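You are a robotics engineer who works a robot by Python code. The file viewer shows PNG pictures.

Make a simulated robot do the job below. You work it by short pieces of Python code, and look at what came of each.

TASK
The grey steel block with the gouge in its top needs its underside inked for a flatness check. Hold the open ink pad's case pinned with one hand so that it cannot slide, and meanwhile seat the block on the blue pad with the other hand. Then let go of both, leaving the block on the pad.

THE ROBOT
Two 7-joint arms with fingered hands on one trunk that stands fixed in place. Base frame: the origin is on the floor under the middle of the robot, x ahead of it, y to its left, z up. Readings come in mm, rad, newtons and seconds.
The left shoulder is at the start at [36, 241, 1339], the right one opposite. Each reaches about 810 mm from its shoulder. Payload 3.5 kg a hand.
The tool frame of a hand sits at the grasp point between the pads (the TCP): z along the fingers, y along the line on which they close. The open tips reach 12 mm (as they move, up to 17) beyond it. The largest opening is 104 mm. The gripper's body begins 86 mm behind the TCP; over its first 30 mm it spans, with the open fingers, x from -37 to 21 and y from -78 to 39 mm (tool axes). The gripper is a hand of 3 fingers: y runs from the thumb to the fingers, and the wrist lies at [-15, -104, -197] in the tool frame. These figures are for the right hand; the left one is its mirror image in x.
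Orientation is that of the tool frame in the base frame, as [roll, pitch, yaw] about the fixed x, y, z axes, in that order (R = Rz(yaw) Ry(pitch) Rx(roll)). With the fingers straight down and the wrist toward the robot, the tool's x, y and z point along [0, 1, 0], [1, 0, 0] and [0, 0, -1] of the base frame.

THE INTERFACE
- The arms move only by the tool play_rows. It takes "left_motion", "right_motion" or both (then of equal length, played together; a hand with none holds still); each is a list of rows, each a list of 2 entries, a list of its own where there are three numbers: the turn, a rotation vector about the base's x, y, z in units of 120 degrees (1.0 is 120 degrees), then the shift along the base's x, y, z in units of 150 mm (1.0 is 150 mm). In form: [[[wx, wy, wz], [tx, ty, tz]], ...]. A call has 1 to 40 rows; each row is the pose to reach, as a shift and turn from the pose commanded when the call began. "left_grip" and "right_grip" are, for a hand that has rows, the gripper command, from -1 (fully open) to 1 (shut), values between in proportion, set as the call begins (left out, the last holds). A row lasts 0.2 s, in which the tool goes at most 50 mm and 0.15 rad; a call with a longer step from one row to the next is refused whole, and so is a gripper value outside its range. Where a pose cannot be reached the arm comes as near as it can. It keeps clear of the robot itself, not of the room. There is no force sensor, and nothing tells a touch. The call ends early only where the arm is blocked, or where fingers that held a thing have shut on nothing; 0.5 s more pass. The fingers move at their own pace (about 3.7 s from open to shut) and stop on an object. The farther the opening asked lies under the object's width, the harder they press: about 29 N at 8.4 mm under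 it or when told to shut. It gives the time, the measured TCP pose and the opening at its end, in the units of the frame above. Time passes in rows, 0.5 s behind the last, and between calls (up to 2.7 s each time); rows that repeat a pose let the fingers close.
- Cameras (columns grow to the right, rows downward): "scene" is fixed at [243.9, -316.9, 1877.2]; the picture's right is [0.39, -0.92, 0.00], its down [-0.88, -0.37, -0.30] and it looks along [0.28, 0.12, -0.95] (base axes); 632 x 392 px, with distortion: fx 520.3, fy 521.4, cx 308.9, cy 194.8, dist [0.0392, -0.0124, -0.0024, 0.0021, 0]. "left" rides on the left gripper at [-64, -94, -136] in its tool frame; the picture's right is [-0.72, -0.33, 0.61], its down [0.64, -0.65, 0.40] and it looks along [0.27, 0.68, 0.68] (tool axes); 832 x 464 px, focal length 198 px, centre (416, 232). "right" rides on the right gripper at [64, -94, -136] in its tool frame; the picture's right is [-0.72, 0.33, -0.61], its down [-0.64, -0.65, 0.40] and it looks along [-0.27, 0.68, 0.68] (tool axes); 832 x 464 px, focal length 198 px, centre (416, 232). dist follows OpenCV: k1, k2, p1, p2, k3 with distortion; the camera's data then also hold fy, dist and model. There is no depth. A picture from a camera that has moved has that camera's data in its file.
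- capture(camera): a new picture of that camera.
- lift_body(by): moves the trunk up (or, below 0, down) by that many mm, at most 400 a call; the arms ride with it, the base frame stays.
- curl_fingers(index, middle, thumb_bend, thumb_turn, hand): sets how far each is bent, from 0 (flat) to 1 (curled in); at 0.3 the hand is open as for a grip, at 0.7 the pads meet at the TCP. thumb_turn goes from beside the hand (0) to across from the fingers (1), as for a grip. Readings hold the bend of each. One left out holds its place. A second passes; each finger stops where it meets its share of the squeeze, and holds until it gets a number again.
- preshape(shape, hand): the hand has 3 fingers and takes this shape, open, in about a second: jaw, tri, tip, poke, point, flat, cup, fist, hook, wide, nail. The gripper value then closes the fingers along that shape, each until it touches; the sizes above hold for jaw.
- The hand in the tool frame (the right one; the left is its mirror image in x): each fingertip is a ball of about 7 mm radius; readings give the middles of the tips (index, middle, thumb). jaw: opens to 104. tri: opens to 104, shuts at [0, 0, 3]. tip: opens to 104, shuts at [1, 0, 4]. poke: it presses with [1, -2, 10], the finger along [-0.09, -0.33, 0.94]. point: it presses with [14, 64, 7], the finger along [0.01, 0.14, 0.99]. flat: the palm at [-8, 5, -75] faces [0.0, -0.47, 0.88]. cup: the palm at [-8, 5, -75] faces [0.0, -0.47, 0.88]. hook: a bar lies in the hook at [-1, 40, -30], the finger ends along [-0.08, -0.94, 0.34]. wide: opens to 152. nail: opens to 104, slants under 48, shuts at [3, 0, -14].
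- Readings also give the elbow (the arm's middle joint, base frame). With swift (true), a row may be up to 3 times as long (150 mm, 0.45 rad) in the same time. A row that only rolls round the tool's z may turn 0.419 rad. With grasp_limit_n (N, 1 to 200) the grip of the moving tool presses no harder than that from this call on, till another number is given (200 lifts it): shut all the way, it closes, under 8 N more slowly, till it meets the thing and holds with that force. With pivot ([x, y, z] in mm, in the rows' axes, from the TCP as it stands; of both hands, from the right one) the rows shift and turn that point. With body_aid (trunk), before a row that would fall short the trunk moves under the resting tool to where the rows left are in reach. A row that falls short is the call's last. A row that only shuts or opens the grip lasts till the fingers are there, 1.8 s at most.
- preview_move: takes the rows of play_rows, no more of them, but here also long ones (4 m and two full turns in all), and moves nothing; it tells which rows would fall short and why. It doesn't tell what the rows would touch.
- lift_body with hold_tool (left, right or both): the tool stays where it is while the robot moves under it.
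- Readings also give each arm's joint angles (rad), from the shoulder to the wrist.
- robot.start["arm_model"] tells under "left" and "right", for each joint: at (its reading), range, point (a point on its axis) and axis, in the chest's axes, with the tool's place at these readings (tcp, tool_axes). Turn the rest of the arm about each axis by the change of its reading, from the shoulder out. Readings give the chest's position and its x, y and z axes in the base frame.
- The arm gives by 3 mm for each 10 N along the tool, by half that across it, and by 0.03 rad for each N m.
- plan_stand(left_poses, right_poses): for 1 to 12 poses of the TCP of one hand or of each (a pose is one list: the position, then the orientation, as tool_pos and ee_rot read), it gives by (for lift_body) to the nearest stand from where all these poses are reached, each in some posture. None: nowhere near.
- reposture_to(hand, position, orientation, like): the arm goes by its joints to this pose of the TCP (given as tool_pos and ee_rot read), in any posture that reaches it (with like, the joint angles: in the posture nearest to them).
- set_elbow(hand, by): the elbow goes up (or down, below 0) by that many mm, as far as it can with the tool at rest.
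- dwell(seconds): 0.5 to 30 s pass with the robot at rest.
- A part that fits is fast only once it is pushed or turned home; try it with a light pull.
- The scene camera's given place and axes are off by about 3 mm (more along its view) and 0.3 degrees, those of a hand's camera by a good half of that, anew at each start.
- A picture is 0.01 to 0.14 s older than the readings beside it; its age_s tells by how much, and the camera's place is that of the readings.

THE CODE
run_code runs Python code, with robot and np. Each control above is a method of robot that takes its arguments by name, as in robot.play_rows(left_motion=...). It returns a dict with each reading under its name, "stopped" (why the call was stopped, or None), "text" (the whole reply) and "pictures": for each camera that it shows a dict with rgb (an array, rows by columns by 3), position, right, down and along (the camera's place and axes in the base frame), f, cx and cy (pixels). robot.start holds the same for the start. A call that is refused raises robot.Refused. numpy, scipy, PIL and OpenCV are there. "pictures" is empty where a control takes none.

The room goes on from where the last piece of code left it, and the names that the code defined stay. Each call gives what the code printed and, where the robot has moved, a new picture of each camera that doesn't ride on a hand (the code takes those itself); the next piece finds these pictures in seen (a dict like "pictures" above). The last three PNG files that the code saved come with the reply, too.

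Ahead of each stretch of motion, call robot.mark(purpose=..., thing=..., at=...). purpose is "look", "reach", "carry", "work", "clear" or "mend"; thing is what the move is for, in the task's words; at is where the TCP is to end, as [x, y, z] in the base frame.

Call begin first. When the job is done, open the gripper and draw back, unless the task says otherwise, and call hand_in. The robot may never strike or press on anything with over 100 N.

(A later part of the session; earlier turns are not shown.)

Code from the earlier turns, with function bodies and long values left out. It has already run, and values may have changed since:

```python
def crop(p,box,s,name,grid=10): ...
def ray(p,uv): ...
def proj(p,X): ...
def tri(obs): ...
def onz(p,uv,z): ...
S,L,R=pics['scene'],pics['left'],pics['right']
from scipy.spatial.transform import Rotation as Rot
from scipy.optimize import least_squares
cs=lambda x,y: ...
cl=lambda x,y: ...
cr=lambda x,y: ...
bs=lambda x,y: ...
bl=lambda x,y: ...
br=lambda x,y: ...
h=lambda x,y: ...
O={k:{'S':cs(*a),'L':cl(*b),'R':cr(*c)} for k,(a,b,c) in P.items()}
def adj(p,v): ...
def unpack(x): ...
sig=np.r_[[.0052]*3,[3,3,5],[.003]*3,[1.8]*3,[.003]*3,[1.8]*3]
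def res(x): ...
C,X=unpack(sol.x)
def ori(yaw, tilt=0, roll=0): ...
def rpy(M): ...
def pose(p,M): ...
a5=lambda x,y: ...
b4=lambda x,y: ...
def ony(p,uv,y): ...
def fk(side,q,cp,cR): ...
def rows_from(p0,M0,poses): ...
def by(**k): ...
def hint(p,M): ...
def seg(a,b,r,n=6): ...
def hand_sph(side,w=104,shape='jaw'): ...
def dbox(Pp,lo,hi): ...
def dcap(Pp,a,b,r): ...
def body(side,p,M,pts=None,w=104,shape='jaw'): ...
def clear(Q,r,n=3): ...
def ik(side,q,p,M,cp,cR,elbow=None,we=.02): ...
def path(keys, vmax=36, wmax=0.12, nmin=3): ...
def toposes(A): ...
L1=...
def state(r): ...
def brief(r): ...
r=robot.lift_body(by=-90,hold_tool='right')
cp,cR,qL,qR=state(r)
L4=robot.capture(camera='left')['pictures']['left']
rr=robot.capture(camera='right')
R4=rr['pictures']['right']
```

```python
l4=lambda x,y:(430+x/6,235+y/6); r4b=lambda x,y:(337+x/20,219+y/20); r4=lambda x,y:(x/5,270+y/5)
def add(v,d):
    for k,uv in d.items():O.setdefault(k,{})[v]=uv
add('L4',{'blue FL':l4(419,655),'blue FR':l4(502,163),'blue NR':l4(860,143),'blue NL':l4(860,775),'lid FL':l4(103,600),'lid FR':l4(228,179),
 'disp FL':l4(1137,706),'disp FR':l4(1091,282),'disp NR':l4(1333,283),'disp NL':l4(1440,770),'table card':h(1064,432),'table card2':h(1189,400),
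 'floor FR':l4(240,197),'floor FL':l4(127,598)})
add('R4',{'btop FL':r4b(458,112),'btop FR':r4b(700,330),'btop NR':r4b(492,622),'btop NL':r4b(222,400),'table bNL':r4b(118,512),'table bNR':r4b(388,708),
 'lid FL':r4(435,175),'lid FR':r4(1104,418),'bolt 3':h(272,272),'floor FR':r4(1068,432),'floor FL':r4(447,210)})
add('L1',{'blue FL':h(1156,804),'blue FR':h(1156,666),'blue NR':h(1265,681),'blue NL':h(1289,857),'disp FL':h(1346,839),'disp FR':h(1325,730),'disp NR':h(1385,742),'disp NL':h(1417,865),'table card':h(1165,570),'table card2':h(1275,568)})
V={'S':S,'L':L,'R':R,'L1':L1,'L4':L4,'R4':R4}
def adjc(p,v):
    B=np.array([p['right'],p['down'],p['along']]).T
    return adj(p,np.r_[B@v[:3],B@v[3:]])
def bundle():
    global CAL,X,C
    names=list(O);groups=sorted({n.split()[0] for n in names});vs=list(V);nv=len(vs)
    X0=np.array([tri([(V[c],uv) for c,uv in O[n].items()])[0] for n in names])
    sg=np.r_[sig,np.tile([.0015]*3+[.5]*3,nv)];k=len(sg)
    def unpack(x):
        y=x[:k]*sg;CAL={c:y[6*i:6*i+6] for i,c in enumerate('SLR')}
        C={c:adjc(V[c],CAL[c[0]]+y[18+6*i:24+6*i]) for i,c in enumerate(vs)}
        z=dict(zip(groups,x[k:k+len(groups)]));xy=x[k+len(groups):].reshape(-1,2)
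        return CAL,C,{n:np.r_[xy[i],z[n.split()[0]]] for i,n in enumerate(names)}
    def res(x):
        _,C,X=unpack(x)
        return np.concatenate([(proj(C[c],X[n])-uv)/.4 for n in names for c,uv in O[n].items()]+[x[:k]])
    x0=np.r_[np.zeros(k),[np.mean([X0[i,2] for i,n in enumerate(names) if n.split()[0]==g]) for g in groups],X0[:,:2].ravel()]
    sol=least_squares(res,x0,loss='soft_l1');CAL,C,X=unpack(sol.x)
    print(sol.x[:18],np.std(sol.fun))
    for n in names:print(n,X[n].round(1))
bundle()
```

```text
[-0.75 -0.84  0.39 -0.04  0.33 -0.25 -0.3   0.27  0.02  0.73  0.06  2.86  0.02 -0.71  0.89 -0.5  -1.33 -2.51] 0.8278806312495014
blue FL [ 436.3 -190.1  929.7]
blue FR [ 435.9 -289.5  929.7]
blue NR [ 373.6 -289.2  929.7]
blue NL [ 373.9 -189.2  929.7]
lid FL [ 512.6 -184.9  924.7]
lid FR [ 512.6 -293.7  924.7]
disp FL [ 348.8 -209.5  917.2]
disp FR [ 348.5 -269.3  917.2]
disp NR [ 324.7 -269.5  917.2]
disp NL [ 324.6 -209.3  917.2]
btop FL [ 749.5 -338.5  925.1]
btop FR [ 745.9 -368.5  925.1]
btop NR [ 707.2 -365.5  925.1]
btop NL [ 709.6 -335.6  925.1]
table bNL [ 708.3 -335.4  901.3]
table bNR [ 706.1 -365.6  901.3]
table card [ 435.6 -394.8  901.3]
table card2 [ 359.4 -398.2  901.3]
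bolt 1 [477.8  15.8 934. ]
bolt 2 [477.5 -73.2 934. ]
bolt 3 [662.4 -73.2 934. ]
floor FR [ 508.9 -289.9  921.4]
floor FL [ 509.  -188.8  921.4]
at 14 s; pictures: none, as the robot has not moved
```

```python
pl=np.array(r['left_tool_pos']);pr=np.array(r['right_tool_pos'])
AR=path([[*pr,-4.5,0],[690,-360,1020,-4.5,0],[725,-352,962,-4.5,0]],vmax=28)
AL=path([[*pl,-50,20],[472,-206,1010,-51,20],[486,-207,968,-52,20]],nmin=len(AR))
for s,A,q in(('left',AL,qL),('right',AR,qR)):
    for a in A:
        q,e=ik(s,q,a[:3],ori(a[3],a[4]),cp,cR);c=fk(s,q,cp,cR)[2]
    print(a.round(),round(e,1),q,c[3].round(),clear(*body(s,a[:3],ori(a[3],a[4]),c,64,'poke' if s=='left' else 'jaw'),4))
rl=rows_from(pl,ori(-50,20),toposes(AL));rw=rows_from(pr,ori(-4.5,0),toposes(AR))
t=robot.preview_move(left_motion=rl,right_motion=rw)['text'];print(t)
if t.startswith('every row'):
    robot.mark(purpose='reach',thing="ink pad's case and grey steel block",at=[725,-352,962])
    r=robot.play_rows(left_motion=rl,right_motion=rw,right_grip=-.23);brief(r)
    curL=AL[-1].copy();curR=AR[-1].copy()
    L5=robot.capture(camera='left')['pictures']['left'];crop(L5,(0,0,832,464),2,'a.png',50)
    R5=robot.capture(camera='right')['pictures']['right'];crop(R5,(300,170,520,380),5,'b.png',10)
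```

```text
[ 486. -207.  968.  -52.   20.] 0.0 [ 1.32 -0.1  -1.12  1.67  0.55 -1.23  0.6 ] [366. 184. 997.] [('plate', 32), ('head', 35), ('scale', 39), ('gauge', 41)]
[ 725. -352.  962.   -4.    0.] 0.0 [ 1.86  0.68 -1.57  0.96  1.35 -1.05  0.42] [ 345. -408. 1137.] [('jug', 14), ('table', 47), ('stamp', 136), ('scale', 149)]
every row is in reach
left fingertips at the last pose, as now bent (base frame): [[485.0, -210.0, 963.0], [482.0, -186.0, 1008.0], [472.0, -198.0, 1003.0]]
right fingertips at the last pose, as now bent (base frame): [[785.0, -352.0, 958.0], [784.0, -369.0, 957.0], [668.0, -349.0, 959.0]]
stopped None t 16.4
left [487.8, -207.9, 964.8] [2.796, -0.005, 0.668] w 0.0 el [391.2, 206.3, 1062.8] q [1.578, -0.023, -1.372, 1.669, 0.679, -1.07, 0.853] tips [[-2.9, 0.6, 3.0], [9.4, -4.3, -46.6], [-5.7, -3.6, -41.3]]
right [725.6, -352.9, 958.9] [3.141, -0.004, 1.49] w 63.8 el [344.7, -409.9, 1134.4] q [1.855, 0.681, -1.564, 0.955, 1.346, -1.047, 0.412] tips [[6.4, 39.6, 4.0], [-10.9, 38.9, 3.3], [-0.5, -40.8, 2.6]]
[75.4, -0.0, 1120.0] [[0.9783, 0.0, -0.207], [0.0, 1.0, -0.0001], [0.207, 0.0001, 0.9783]] [-214.0, 540.0]
at 16 s; pictures: scene, a.png, b.png
```

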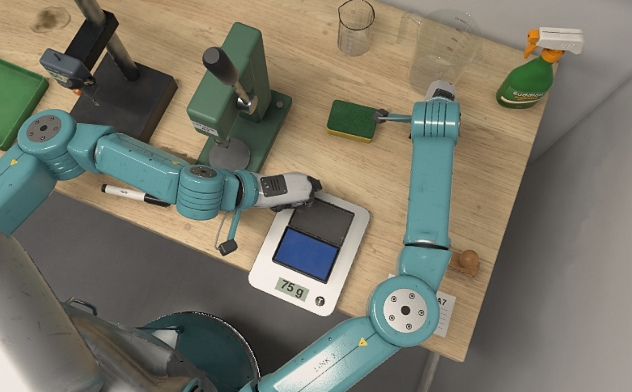

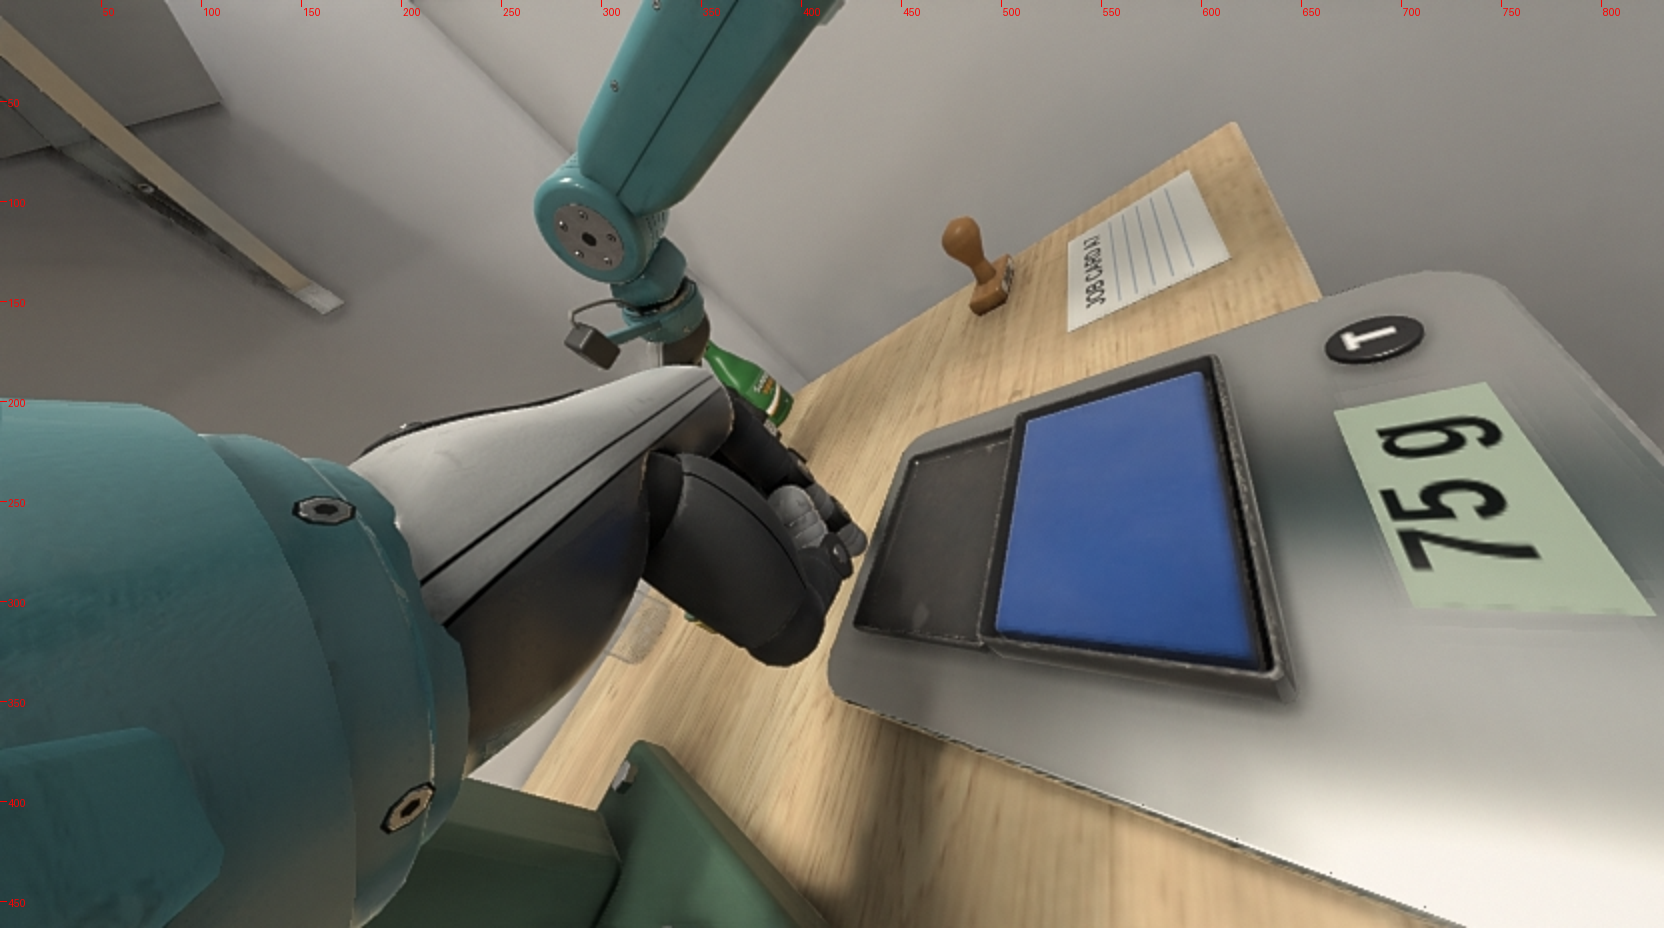

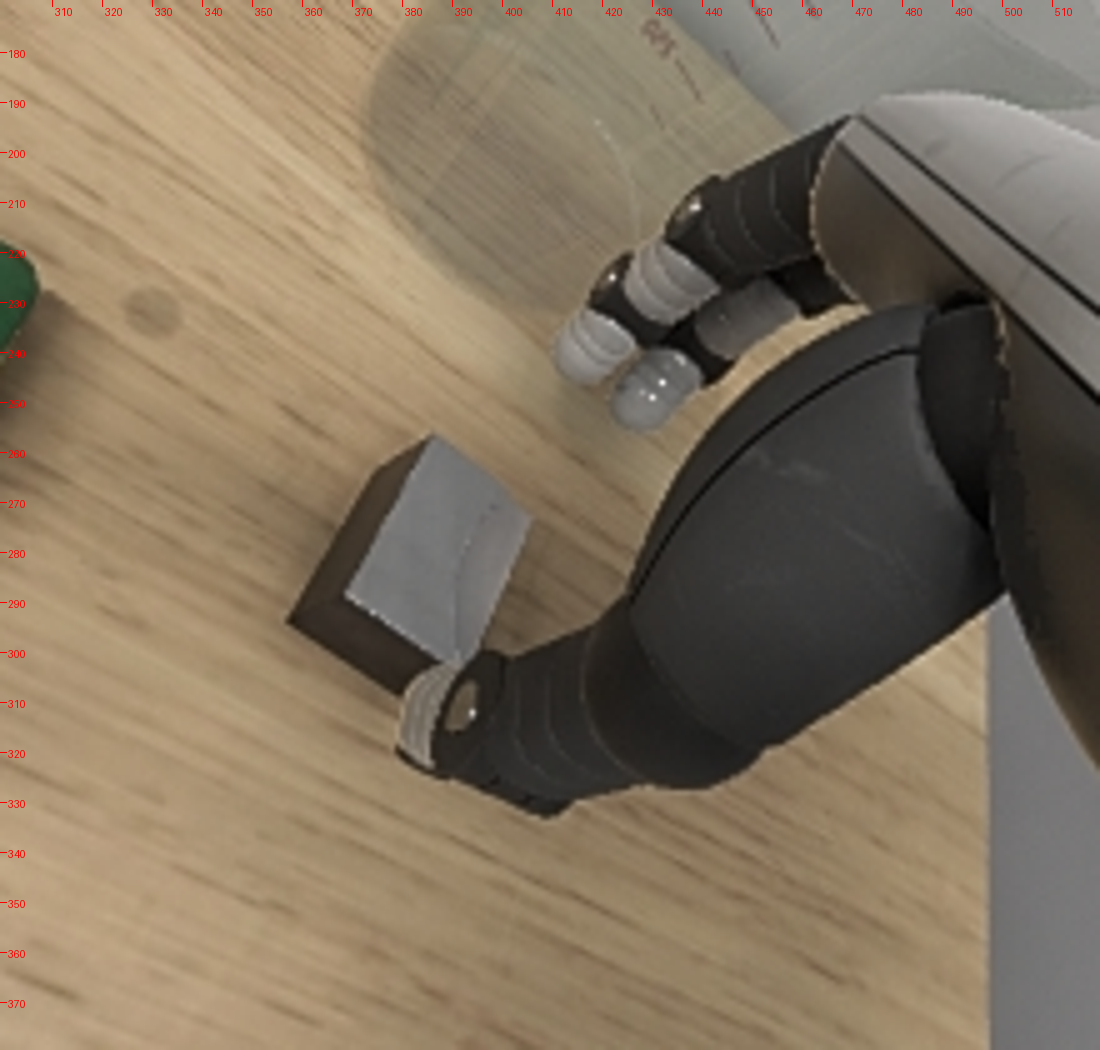

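```python
r5=lambda x,y:(300+x/5,170+y/5)
V['R5']=R5;V['L5']=L5
add('R5',{'btop FL':r5(434,432),'btop FR':r5(534,517),'btop NL':r5(342,596),'table bNL':r5(284,623)})
add('L5',{'blue FL':h(996,627),'blue FR':h(1027,420),'blue NR':h(1202,370),'blue NL':h(1256,660),'lid FL':h(852,628),
 'disp FL':h(1414,606),'disp FR':h(1334,411),'disp NR':h(1486,382),'disp NL':h(1657,616),'table card':h(1068,332),'table card2':h(1232,258),'floor FR':h(917,462)})
bundle()
print(onz(C['R5'],r5(378,470),X['table bNL'][2]))
Mr=Rot.from_euler('xyz',r['right_ee_rot']).as_matrix()
for tp in r['right_fingertips']:
    w=np.array(r['right_tool_pos'])+Mr@tp
    print(w,(proj(C['R5'],w)-[300,170])*5,(proj(R5,w)-[300,170])*5)
print(R5['position'],Mr.T@(R5['position']-r['right_tool_pos']))
Ml=Rot.from_euler('xyz',r['left_ee_rot']).as_matrix()
print(Ml.T@(L5['position']-r['left_tool_pos']))
w=np.array(r['left_tool_pos'])+Ml@r['left_fingertips'][0];print(w,proj(C['L5'],w)*2,proj(L5,w)*2)
```

```text
[-0.91 -0.86  0.38 -0.04  0.37 -0.3  -0.11  0.06 -0.1   1.15  0.36  1.93 -0.17 -0.95  0.63 -0.06 -1.3  -3.15] 0.8392648806685978
blue FL [ 434.8 -190.7  931.2]
blue FR [ 434.7 -289.9  931.2]
blue NR [ 372.4 -289.6  931.2]
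blue NL [ 372.4 -189.6  931.2]
lid FL [ 511.2 -185.2  926.1]
lid FR [ 511.2 -294.1  926.1]
disp FL [ 347.8 -209.9  918.3]
disp FR [ 347.6 -269.9  918.3]
disp NR [ 323.6 -269.9  918.3]
disp NL [ 323.7 -209.6  918.3]
btop FL [ 747.8 -338.8  926.7]
btop FR [ 744.2 -368.5  926.7]
btop NR [ 705.4 -365.6  926.7]
btop NL [ 707.4 -335.9  926.7]
table bNL [ 706.5 -335.5  902.5]
table bNR [ 704.5 -365.8  902.5]
table card [ 434.3 -395.1  902.5]
table card2 [ 358.1 -398.4  902.5]
bolt 1 [476.3  15.  935.4]
bolt 2 [476.1 -73.9 935.4]
bolt 3 [660.7 -73.8 935.4]
floor FR [ 507.4 -290.3  923.2]
floor FL [ 507.5 -189.4  923.2]
[ 746.67 -338.81  902.48]
[ 765.59 -349.7   954.95] [573.82 350.14] [571.01 339.21]
[ 763.5  -366.89  955.58] [633.38 401.99] [632.08 392.76]
[ 684.9  -350.1   956.27] [440.33 728.6 ] [431.64 727.71]
[ 637.3 -282.5 1096. ] [  63.59  -93.61 -136.9 ]
[ -62.61  -93.58 -137.86]
[ 486.51 -210.93  962.17] [854.88 539.18] [859.97 540.98]
at 16 s; pictures: none, as the robot has not moved
```

```python
def go(L=None,R=None,nmin=3,vmax=36,wmax=.12,**k):
    global curL,curR,r
    n=nmin
    for _ in range(2):
        AL=path([curL]+L,vmax,wmax,n) if L else None
        AR=path([curR]+R,vmax,wmax,n) if R else None
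        n=max(len(a) for a in(AL,AR) if a is not None)
    m={}
    if L:m['left_motion']=rows_from(curL[:3],ori(*curL[3:]),toposes(AL))
    if R:m['right_motion']=rows_from(curR[:3],ori(*curR[3:]),toposes(AR))
    t=robot.preview_move(**m)['text']
    if not t.startswith('every row'):print('NOT MOVED',t);return False
    r=robot.play_rows(**m,**k);brief(r)
    if L:curL=AL[-1].copy()
    if R:curR=AR[-1].copy()
    return True
def shots():
    global Lx,Rx
    Lx=robot.capture(camera='left')['pictures']['left'];crop(Lx,(300,60,832,420),2,'a.png',50)
    Rx=robot.capture(camera='right')['pictures']['right'];crop(Rx,(300,170,520,380),4,'b.png',10)
robot.mark(purpose='reach',thing="ink pad's case and grey steel block",at=[726,-351,918])
go(L=[[486,-207,933.5,-52,20]],R=[[726,-350.5,920,-4.5,0]],nmin=6)
shots()
```

```text
stopped None t 18.1
left [485.7, -208.2, 931.2] [2.794, -0.004, 0.668] w 0.0 el [384.6, 207.5, 1038.3] q [1.506, -0.016, -1.412, 1.663, 0.599, -1.031, 0.869] tips [[-2.9, 0.6, 3.0], [9.4, -4.3, -46.6], [-5.7, -3.6, -41.3]]
right [727.6, -351.2, 919.8] [3.14, -0.001, 1.488] w 63.8 el [348.9, -407.8, 1112.7] q [1.777, 0.679, -1.564, 0.956, 1.309, -0.974, 0.44] tips [[6.4, 39.6, 4.0], [-10.9, 38.9, 3.3], [-0.5, -40.8, 2.6]]
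[75.2, -0.1, 1120.0] [[0.9784, 0.0, -0.2069], [0.0, 1.0, 0.0], [0.2069, 0.0, 0.9784]] [-214.0, 540.0]
at 18 s; pictures: scene, a.png, b.png
```

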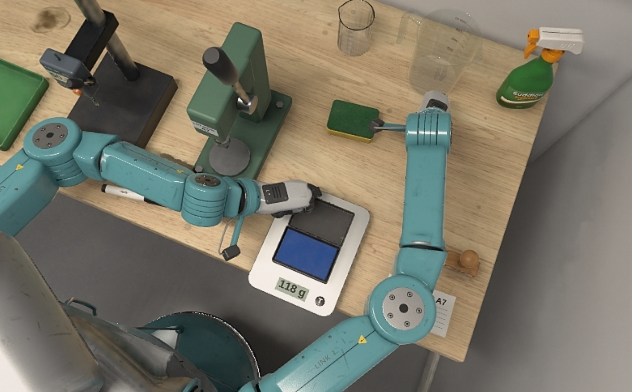

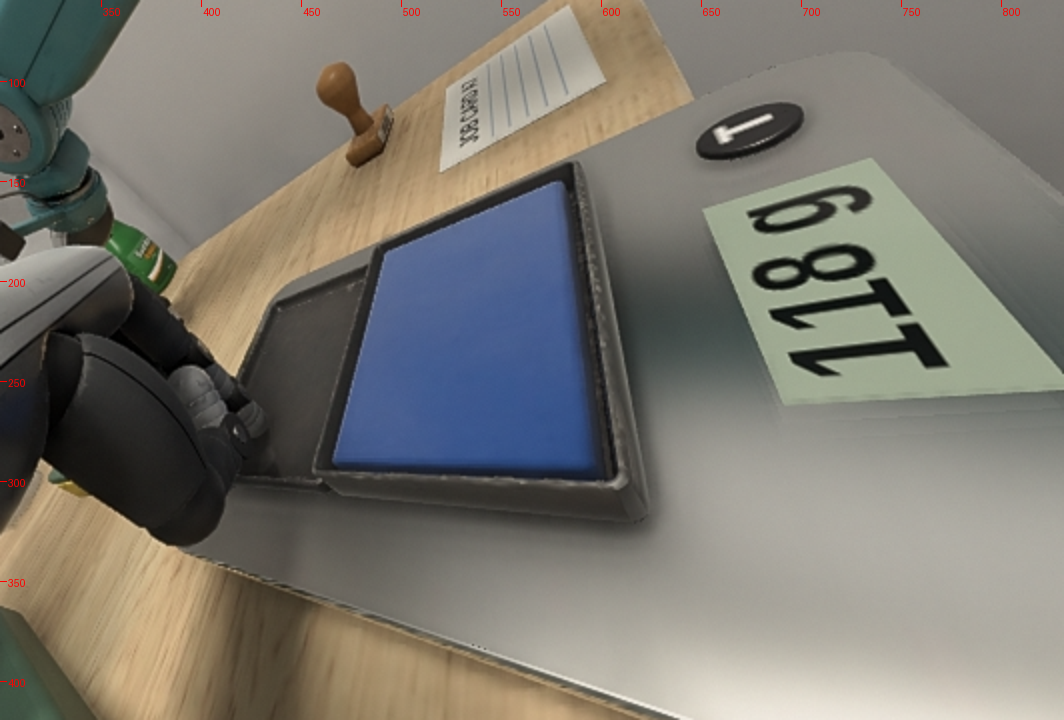

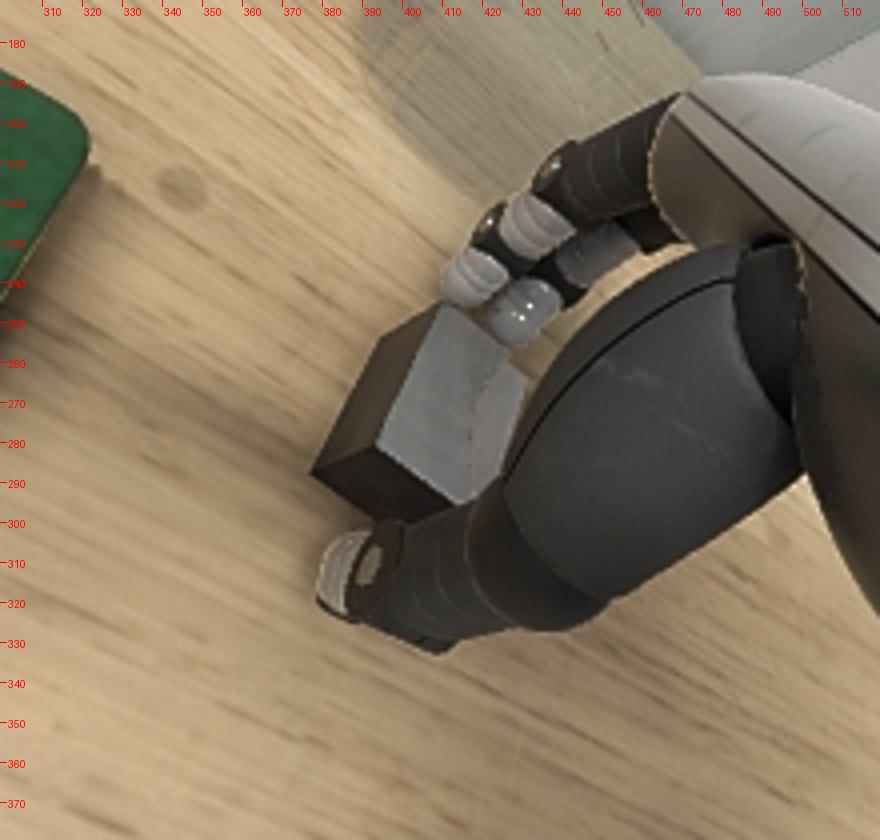

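```python
L6,R6=Lx,Rx
robot.mark(purpose='work',thing="ink pad's case",at=[486,-208,929])
go(L=[[486,-207,931,-52,20]],R=[[725.5,-350.5,919,-4.5,0]],nmin=8,right_grip=1.0)
shots()
```

```text
stopped None t 21.5
left [486.4, -207.5, 929.8] [2.79, -0.004, 0.667] w 0.0 el [383.1, 206.1, 1037.4] q [1.501, -0.014, -1.412, 1.663, 0.592, -1.026, 0.869] tips [[-1.8, 0.8, 3.3], [9.4, -4.3, -46.6], [-5.7, -3.6, -41.3]]
right [726.8, -351.8, 919.0] [3.14, -0.001, 1.488] w 29.3 el [349.9, -406.5, 1113.9] q [1.777, 0.682, -1.564, 0.965, 1.307, -0.976, 0.443] tips [[6.6, 21.7, 4.1], [-10.5, 22.5, 3.3], [-0.1, -26.5, 2.7]]
[75.1, -0.1, 1120.0] [[0.9784, 0.0, -0.2067], [0.0, 1.0, 0.0], [0.2067, 0.0, 0.9784]] [-214.0, 540.0]
at 22 s; pictures: scene, a.png, b.png
```

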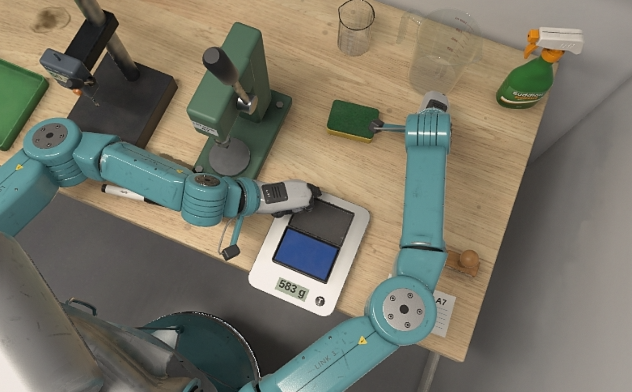

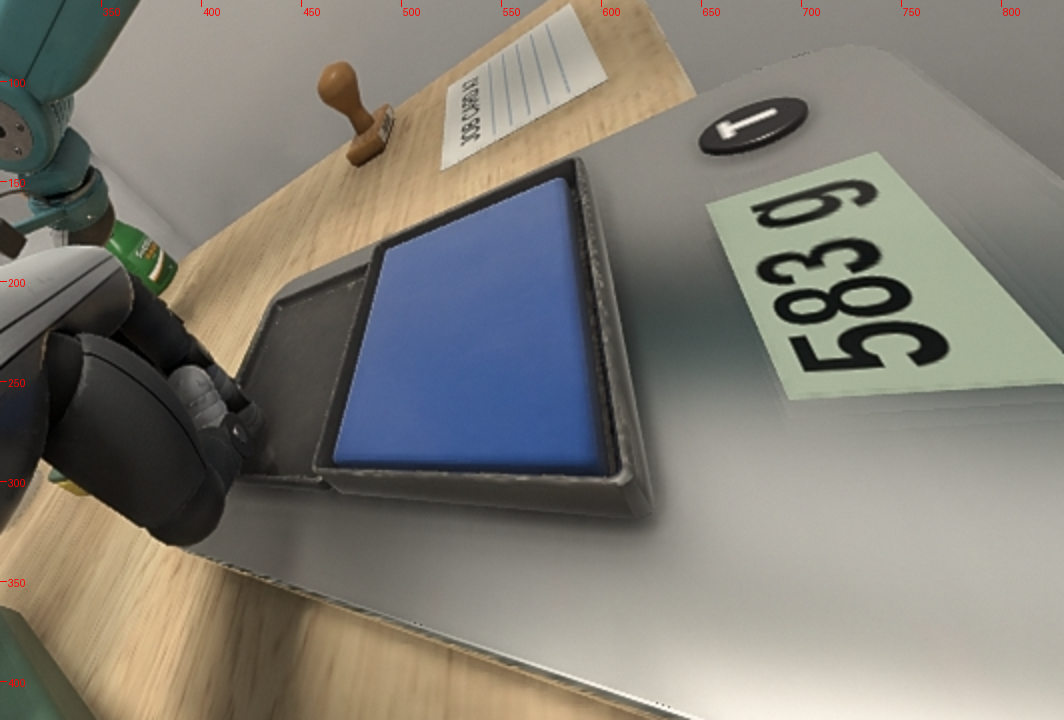

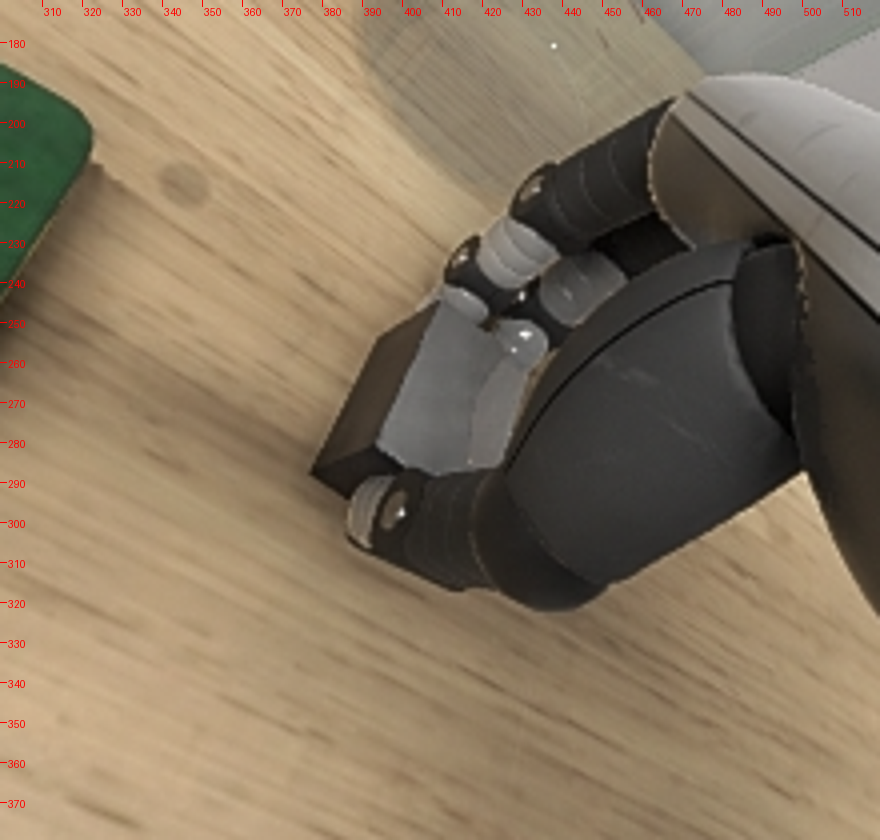

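```python
R7,L7=Rx,Lx
cp,cR,qL,qR=state(r)
QL,rL=body('left',np.array(r['left_tool_pos']),ori(-52,20),fk('left',qL,cp,cR)[2],shape='poke')
keys=[[722,-350.5,950,-4.5,0],[680,-352,985,5,0],[560,-355,995,42,0],[450,-325,990,76,0],[410,-275,978,89,0],[404,-253,962,90,0]]
A=path([curR]+keys);q=qR
for a in A:
    q,e=ik('right',q,a[:3],ori(a[3],a[4]),cp,cR);c=fk('right',q,cp,cR)[2]
    Q,r_=body('right',a[:3],ori(a[3],a[4]),c,56)
    d=(np.linalg.norm(Q[:,None]-QL[None],axis=2)-r_[:,None]-rL[None]).min()
    print(a.round(),round(e,1),q,c[3].round(),clear(Q,r_,2),round(d))
print(robot.preview_move(right_motion=rows_from(curR[:3],ori(*curR[3:]),toposes(np.vstack([A,[404,-253,945,90,0]]))))['text'])
crop(R7,(370,225,450,315),10,'a.png')
```

```text
[ 725. -350.  932.   -4.    0.] 0.0 [ 1.8   0.69 -1.56  0.99  1.31 -1.    0.45] [ 345. -411. 1121.] [('jug', 16), ('table', 17)] 131
[ 719. -351.  957.   -4.    0.] 0.0 [ 1.84  0.71 -1.55  1.03  1.32 -1.05  0.45] [ 341. -417. 1132.] [('jug', 22), ('table', 42)] 136
[ 694. -352.  980.    2.    0.] 0.0 [ 1.88  0.81 -1.53  1.17  1.37 -1.09  0.37] [ 321. -440. 1140.] [('jug', 48), ('table', 65)] 131
[ 668. -352.  987.    8.    0.] 0.0 [ 1.88  0.91 -1.51  1.3   1.43 -1.1   0.27] [ 301. -461. 1139.] [('table', 72), ('jug', 74)] 126
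[ 644. -353.  990.   15.    0.] 0.0 [ 1.88  0.98 -1.48  1.38  1.5  -1.11  0.16] [ 284. -476. 1137.] [('table', 75), ('jug', 95)] 127
[ 623. -354.  992.   22.    0.] 0.0 [ 1.87  1.05 -1.46  1.45  1.58 -1.12  0.03] [ 269. -488. 1135.] [('table', 77), ('scale', 88)] 133
[ 603. -354.  994.   28.    0.] 0.0 [ 1.86  1.1  -1.44  1.5   1.66 -1.14 -0.1 ] [ 256. -497. 1133.] [('table', 79), ('scale', 82)] 144
[ 582. -355.  995.   35.    0.] 0.0 [ 1.85  1.15 -1.42  1.54  1.74 -1.16 -0.23] [ 243. -504. 1131.] [('scale', 78), ('table', 80)] 135
[ 561. -355.  995.   42.    0.] 0.0 [ 1.84  1.2  -1.4   1.58  1.81 -1.19 -0.36] [ 231. -511. 1129.] [('scale', 78), ('table', 80)] 119
[ 539. -354.  995.   48.    0.] 0.0 [ 1.83  1.24 -1.38  1.62  1.89 -1.22 -0.48] [ 219. -517. 1127.] [('scale', 67), ('table', 80)] 101
[ 518. -350.  994.   55.    0.] 0.0 [ 1.82  1.28 -1.37  1.66  1.95 -1.26 -0.58] [ 209. -521. 1126.] [('scale', 62), ('table', 79)] 83
[ 496. -344.  993.   62.    0.] 0.0 [ 1.81  1.31 -1.36  1.71  2.01 -1.29 -0.68] [ 200. -525. 1125.] [('scale', 61), ('table', 78)] 66
[ 474. -336.  992.   68.    0.] 0.0 [ 1.8   1.33 -1.35  1.76  2.06 -1.33 -0.76] [ 192. -527. 1124.] [('scale', 60), ('table', 77)] 52
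[ 453. -327.  990.   75.    0.] 0.0 [ 1.79  1.36 -1.35  1.82  2.11 -1.36 -0.83] [ 186. -529. 1123.] [('scale', 58), ('table', 75)] 45
[ 433. -311.  987.   82.    0.] 0.0 [ 1.78  1.36 -1.35  1.89  2.14 -1.37 -0.89] [ 185. -530. 1123.] [('scale', 55), ('table', 72)] 33
[ 414. -284.  981.   88.    0.] 0.0 [ 1.77  1.35 -1.35  1.97  2.16 -1.36 -0.9 ] [ 189. -528. 1122.] [('scale', 48), ('table', 66)] 23
[ 406. -263.  970.   90.    0.] 0.0 [ 1.76  1.33 -1.37  2.04  2.14 -1.31 -0.87] [ 195. -526. 1119.] [('scale', 37), ('table', 55)] 19
[ 404. -253.  962.   90.    0.] 0.0 [ 1.74  1.31 -1.38  2.06  2.11 -1.27 -0.85] [ 199. -525. 1117.] [('scale', 29), ('table', 47)] 17
every row is in reach
right fingertips at the last pose, as now bent (base frame): [[398.0, -232.0, 940.0], [416.0, -231.0, 940.0], [405.0, -280.0, 941.0]]
at 22 s; pictures: scene, a.png
```

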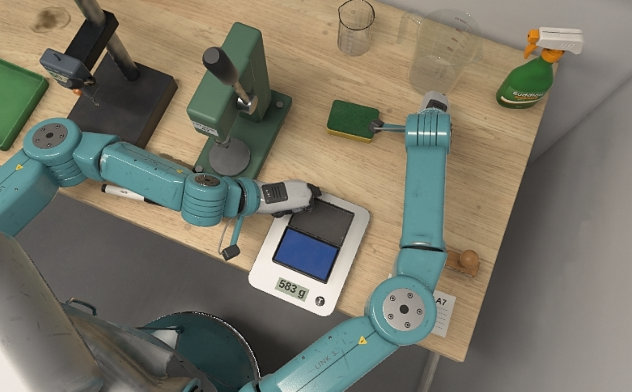

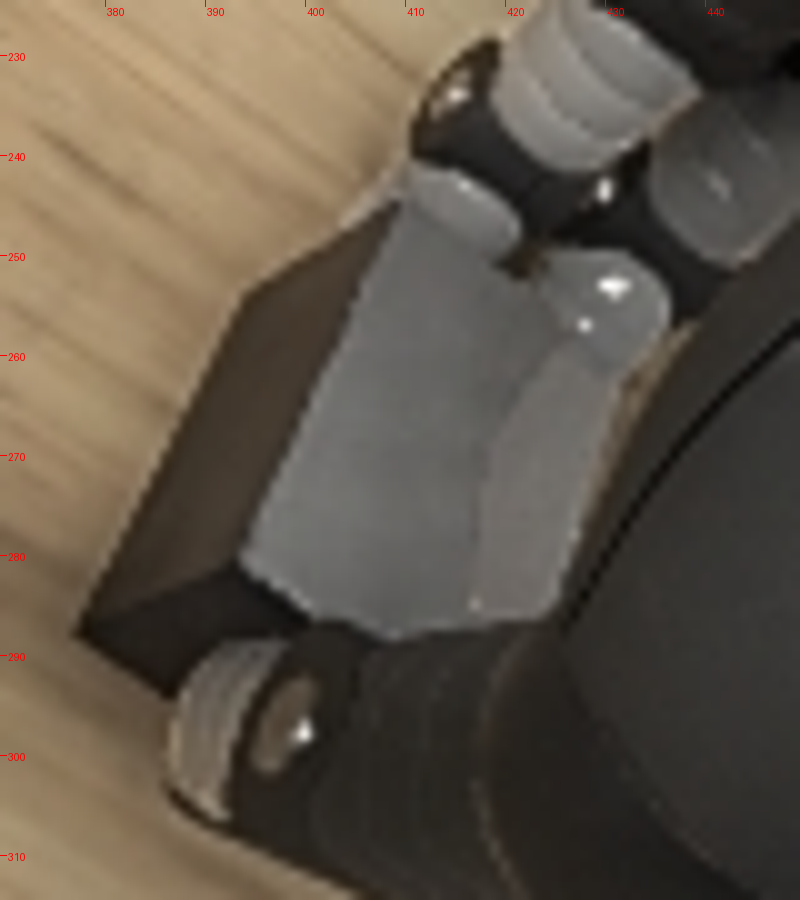

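```python
keys=[[722,-350.5,950,-4.5,0],[680,-352,985,5,0],[560,-355,995,42,0],[450,-325,990,76,0],[410,-280,979,89,0],[404,-258,964,90,0]]
robot.mark(purpose='carry',thing='grey steel block',at=[404,-255,947])
go(L=[[486,-207,929.5,-52,20]],R=keys)
shots()
```

```text
stopped stopped in row 7 (right hand): the held thing left the tool; the commanded pose is now the measured one t 23.7
left [486.9, -207.8, 931.3] [2.786, 0.0, 0.666] w 0.0 el [381.8, 210.2, 1038.1] q [1.497, -0.01, -1.41, 1.667, 0.59, -1.021, 0.867] tips [[-1.5, -1.1, 3.0], [9.4, -4.3, -46.6], [-5.7, -3.6, -41.3]]
right [620.6, -355.8, 992.3] [3.139, -0.001, 1.974] w 0.0 el [264.1, -490.5, 1134.7] q [1.868, 1.054, -1.454, 1.443, 1.597, -1.119, -0.012] tips [[6.4, 6.1, 3.7], [-11.8, 3.8, 3.8], [-0.2, -5.4, 2.6]]
[75.2, -0.1, 1120.1] [[0.9784, 0.0, -0.2068], [0.0, 1.0, 0.0], [0.2068, 0.0, 0.9784]] [-214.0, 540.0]
at 24 s; pictures: scene, a.png, b.png
```

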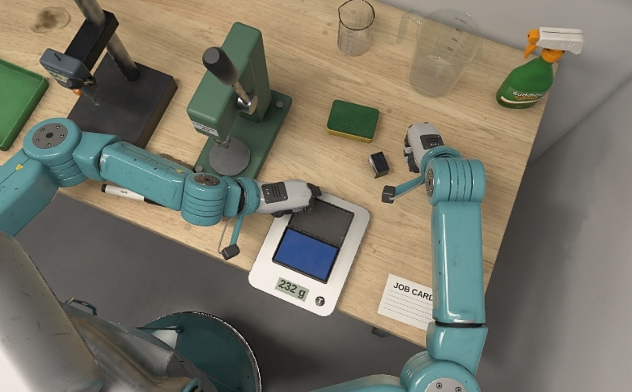

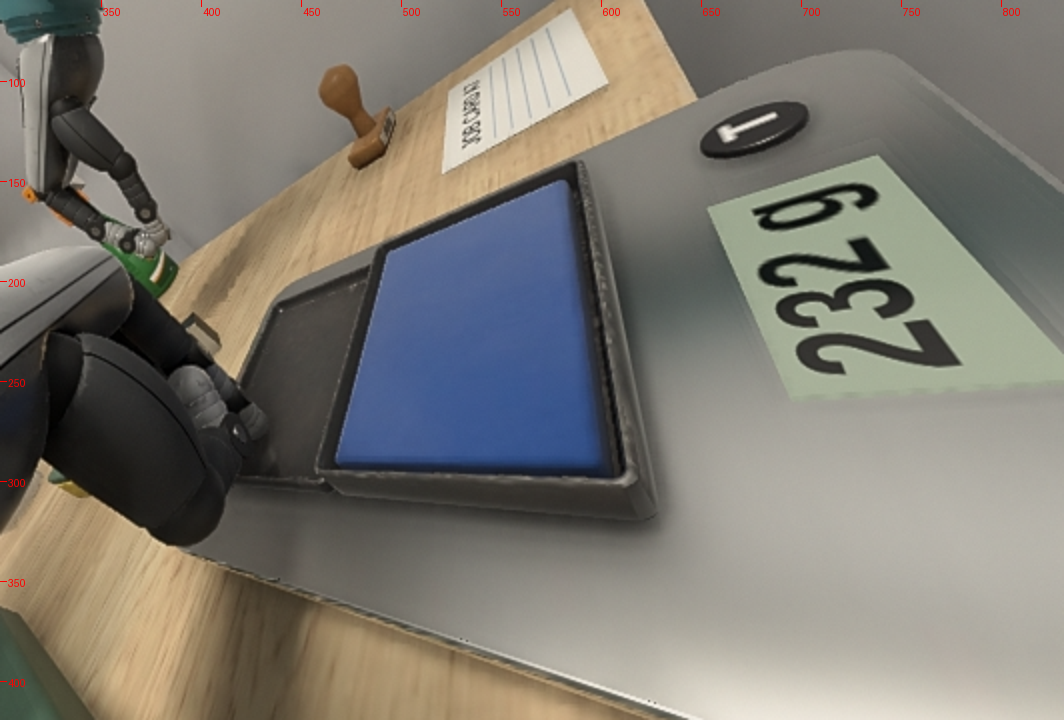

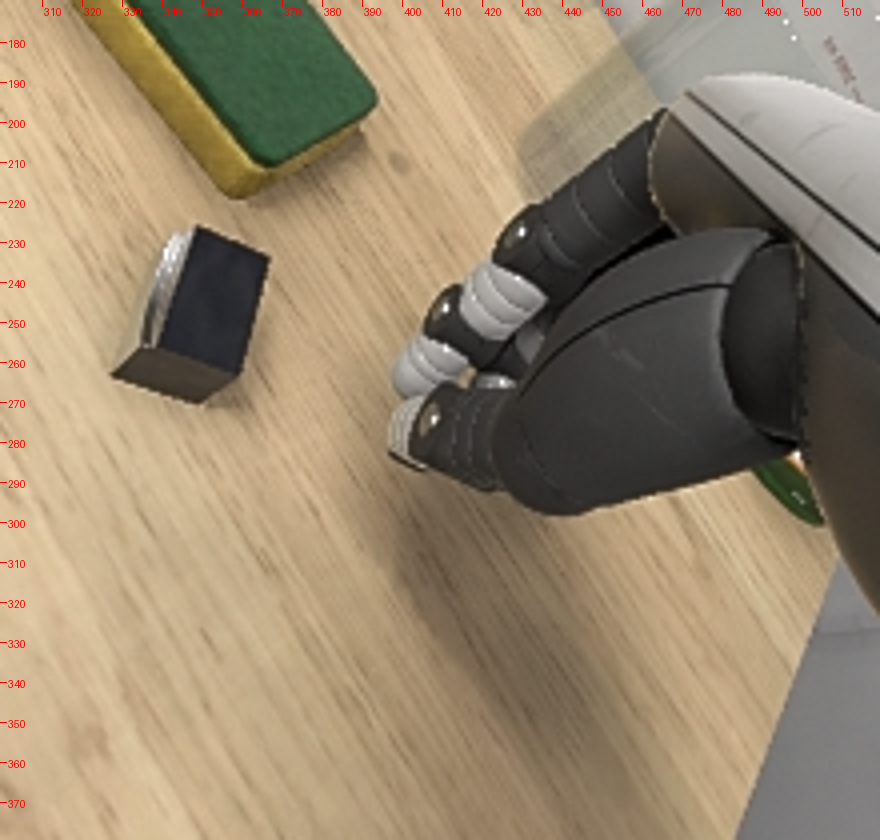

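```python
R8,L8=Rx,Lx
S8=robot.capture(camera='scene')['pictures']['scene']
print(r['text'])
crop(R8,(315,215,380,280),14,'a.png',5)
crop(S8,(358,143,398,183),20,'b.png',5)
crop(L8,(300,80,430,250),6,'c.png',10)
```

```text
t: 23.7
left_tool_pos: [486.9, -207.8, 931.3]
left_ee_rot: [2.786, 0.0, 0.666]
left_gripper_width: 0.0
left_shape: poke
left_bend: [0.71, 0.93, 1.0, 1.0]
left_fingertips: [[-1.5, -1.1, 3.0], [9.4, -4.3, -46.6], [-5.7, -3.6, -41.3]]
left_joint angles: [1.497, -0.01, -1.41, 1.667, 0.59, -1.021, 0.867]
left_elbow: [381.8, 210.2, 1038.1]
right_tool_pos: [620.6, -355.8, 992.3]
right_ee_rot: [3.139, -0.001, 1.974]
right_gripper_width: 0.0
right_shape: jaw
right_bend: [0.7, 0.71, 0.7, 1.0]
right_fingertips: [[6.4, 6.1, 3.7], [-11.8, 3.8, 3.8], [-0.2, -5.4, 2.6]]
right_joint angles: [1.868, 1.054, -1.454, 1.443, 1.597, -1.119, -0.012]
right_elbow: [264.1, -490.5, 1134.7]
left joints allow a turn about the tool's z of: [1.745, -1.222]
right joints allow a turn about the tool's z of: [2.618, -1.047]
trunk travel left (down, up): [-214.0, 540.0]
chest position: [75.2, -0.1, 1120.1]
chest axes: [[0.9784, 0.0, -0.2068], [0.0, 1.0, 0.0], [0.2068, 0.0, 0.9784]]
stopped in row 7 (right hand): the held thing left the tool; the commanded pose is now the measured one
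at 24 s; pictures: a.png, b.png, c.png
```

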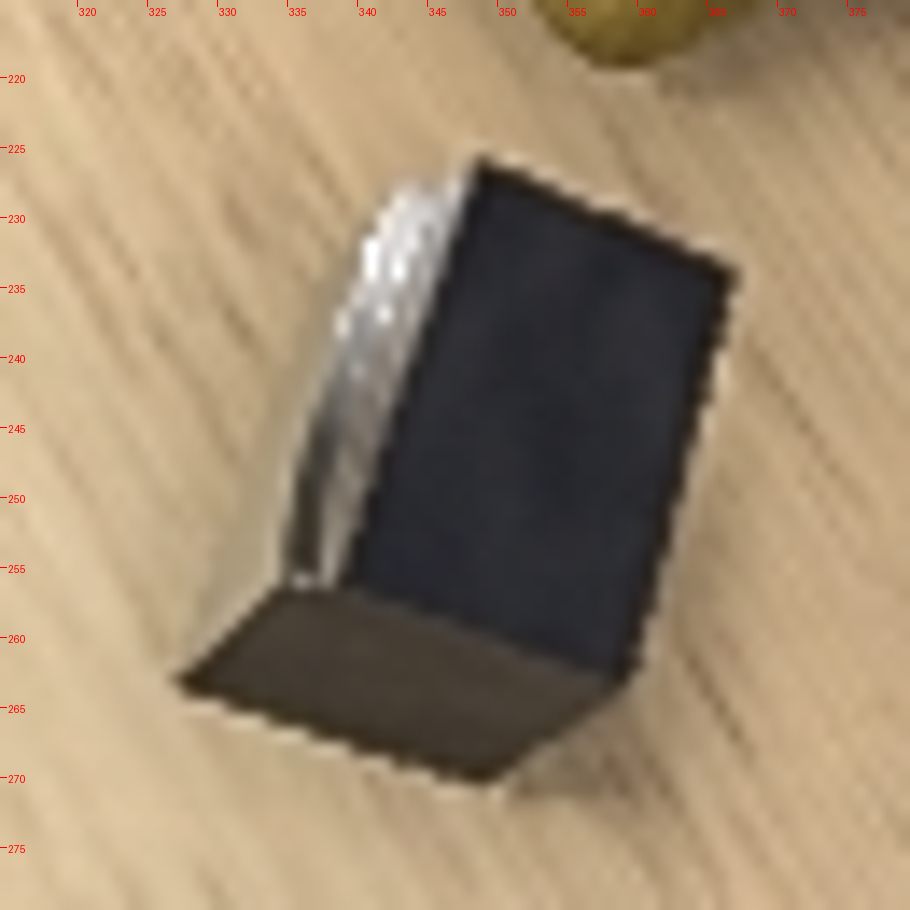

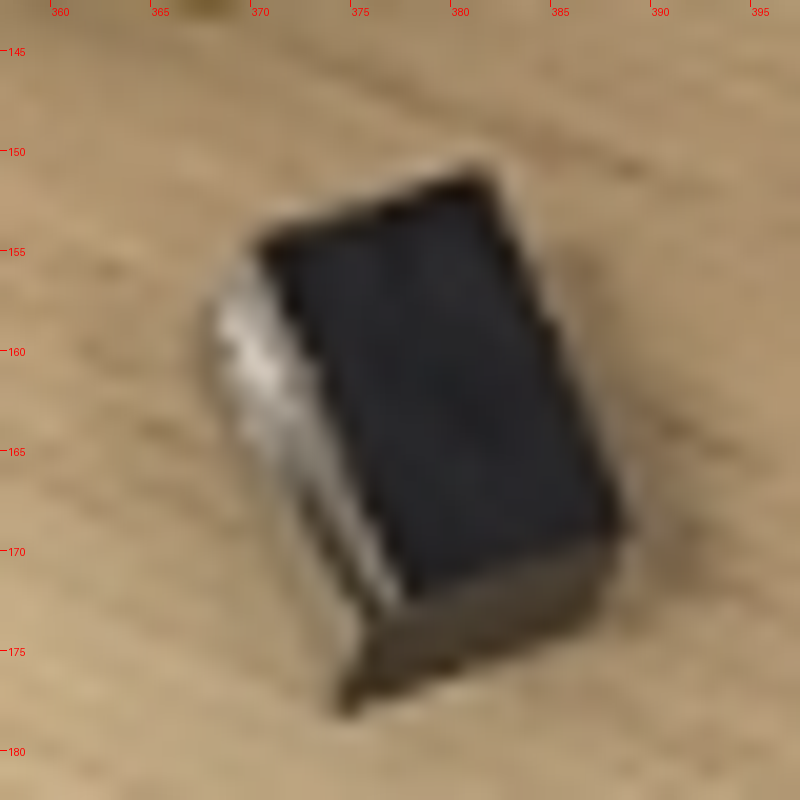

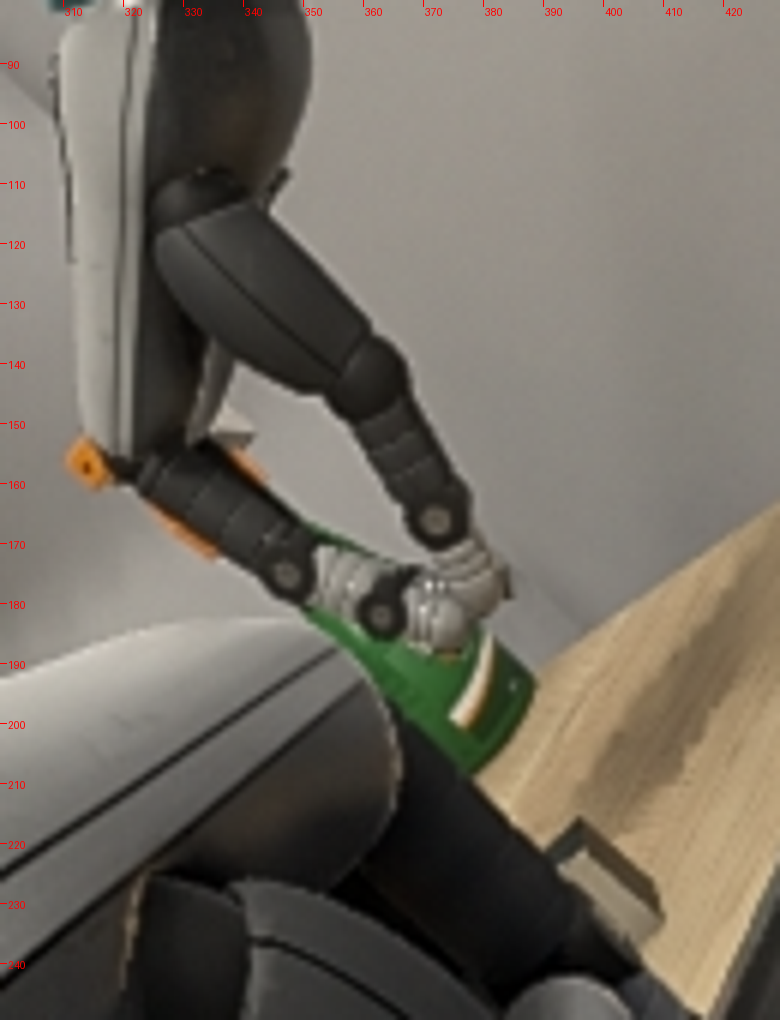

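```python
R8c=adjc(R8,CAL['R']);Sc=C['S']
r8=lambda x,y:(315+x/14,215+y/14); s8=lambda x,y:(358+x/20,143+y/20)
for k,a,b in[('top FL',(478,152),(252,240)),('top FR',(742,270),(492,158)),('top NR',(636,684),(632,530)),('top NL',(340,588),(408,605)),('bot NL',(170,684),(335,720)),('bot NR',(487,790),(590,625))]:
    Xk,e=tri([(R8c,r8(*a)),(Sc,s8(*b))]);print(k,Xk,e,onz(R8c,r8(*a),932 if k[0]=='t' else 902))
# where the block sat in the hand at the first grip
R7c=adjc(R7,CAL['R']);r7=lambda x,y:(370+x/10,225+y/10)
for k,a,z in[('tNL',(240,560),926),('tFL',(405,197),926),('bNL',(72,635),902),('bFL',(243,293),902),('tFR',(625,380),924)]:print(k,onz(R7c,r7(*a),z),onz(R7,r7(*a),z))
R6c=adjc(R6,CAL['R']);r6=lambda x,y:(300+x/4,170+y/4)
for k,a,z in[('tNL',(375,444),926),('tFL',(442,300),926),('bNL',(310,472),902),('bFL',(381,338),902),('tFR',(530,380),924)]:print(k,onz(R6c,r6(*a),z))
```

```text
top FL [ 628.88 -279.66  935.81] [ 0.09  0.02 -0.15  0.07] [ 631.21 -278.59  932.  ]
top FR [ 646.66 -297.49  933.09] [ 0.25  0.15 -0.46  0.07] [ 647.25 -297.01  932.  ]
top NR [ 613.9  -323.77  938.95] [ 0.05  0.05 -0.12 -0.01] [ 617.8  -323.41  932.  ]
top NL [ 598.97 -306.62  937.2 ] [ 0.12  0.02 -0.21  0.12] [ 601.39 -305.88  932.  ]
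bot NL [ 594.08 -304.28  914.75] [-0.01  0.    0.02 -0.02] [ 599.33 -302.67  902.  ]
bot NR [ 617.54 -323.56  901.83] [ 0.09  0.06 -0.17  0.01] [ 617.43 -323.46  902.  ]
tNL [ 707.27 -338.09  926.  ] [ 707.23 -339.72  926.  ]
tFL [ 747.44 -340.27  926.  ] [ 746.1  -341.85  926.  ]
bNL [ 705.54 -336.64  902.  ] [ 705.94 -338.7   902.  ]
bFL [ 744.95 -338.55  902.  ] [ 744.27 -340.55  902.  ]
tFR [ 747.13 -370.6   924.  ] [ 745.95 -371.29  924.  ]
tNL [ 707.98 -337.57  926.  ]
tFL [ 747.92 -340.03  926.  ]
bNL [ 706.86 -336.39  902.  ]
bFL [ 746.16 -339.22  902.  ]
tFR [ 745.88 -370.83  924.  ]
at 24 s; pictures: none, as the robot has not moved
```

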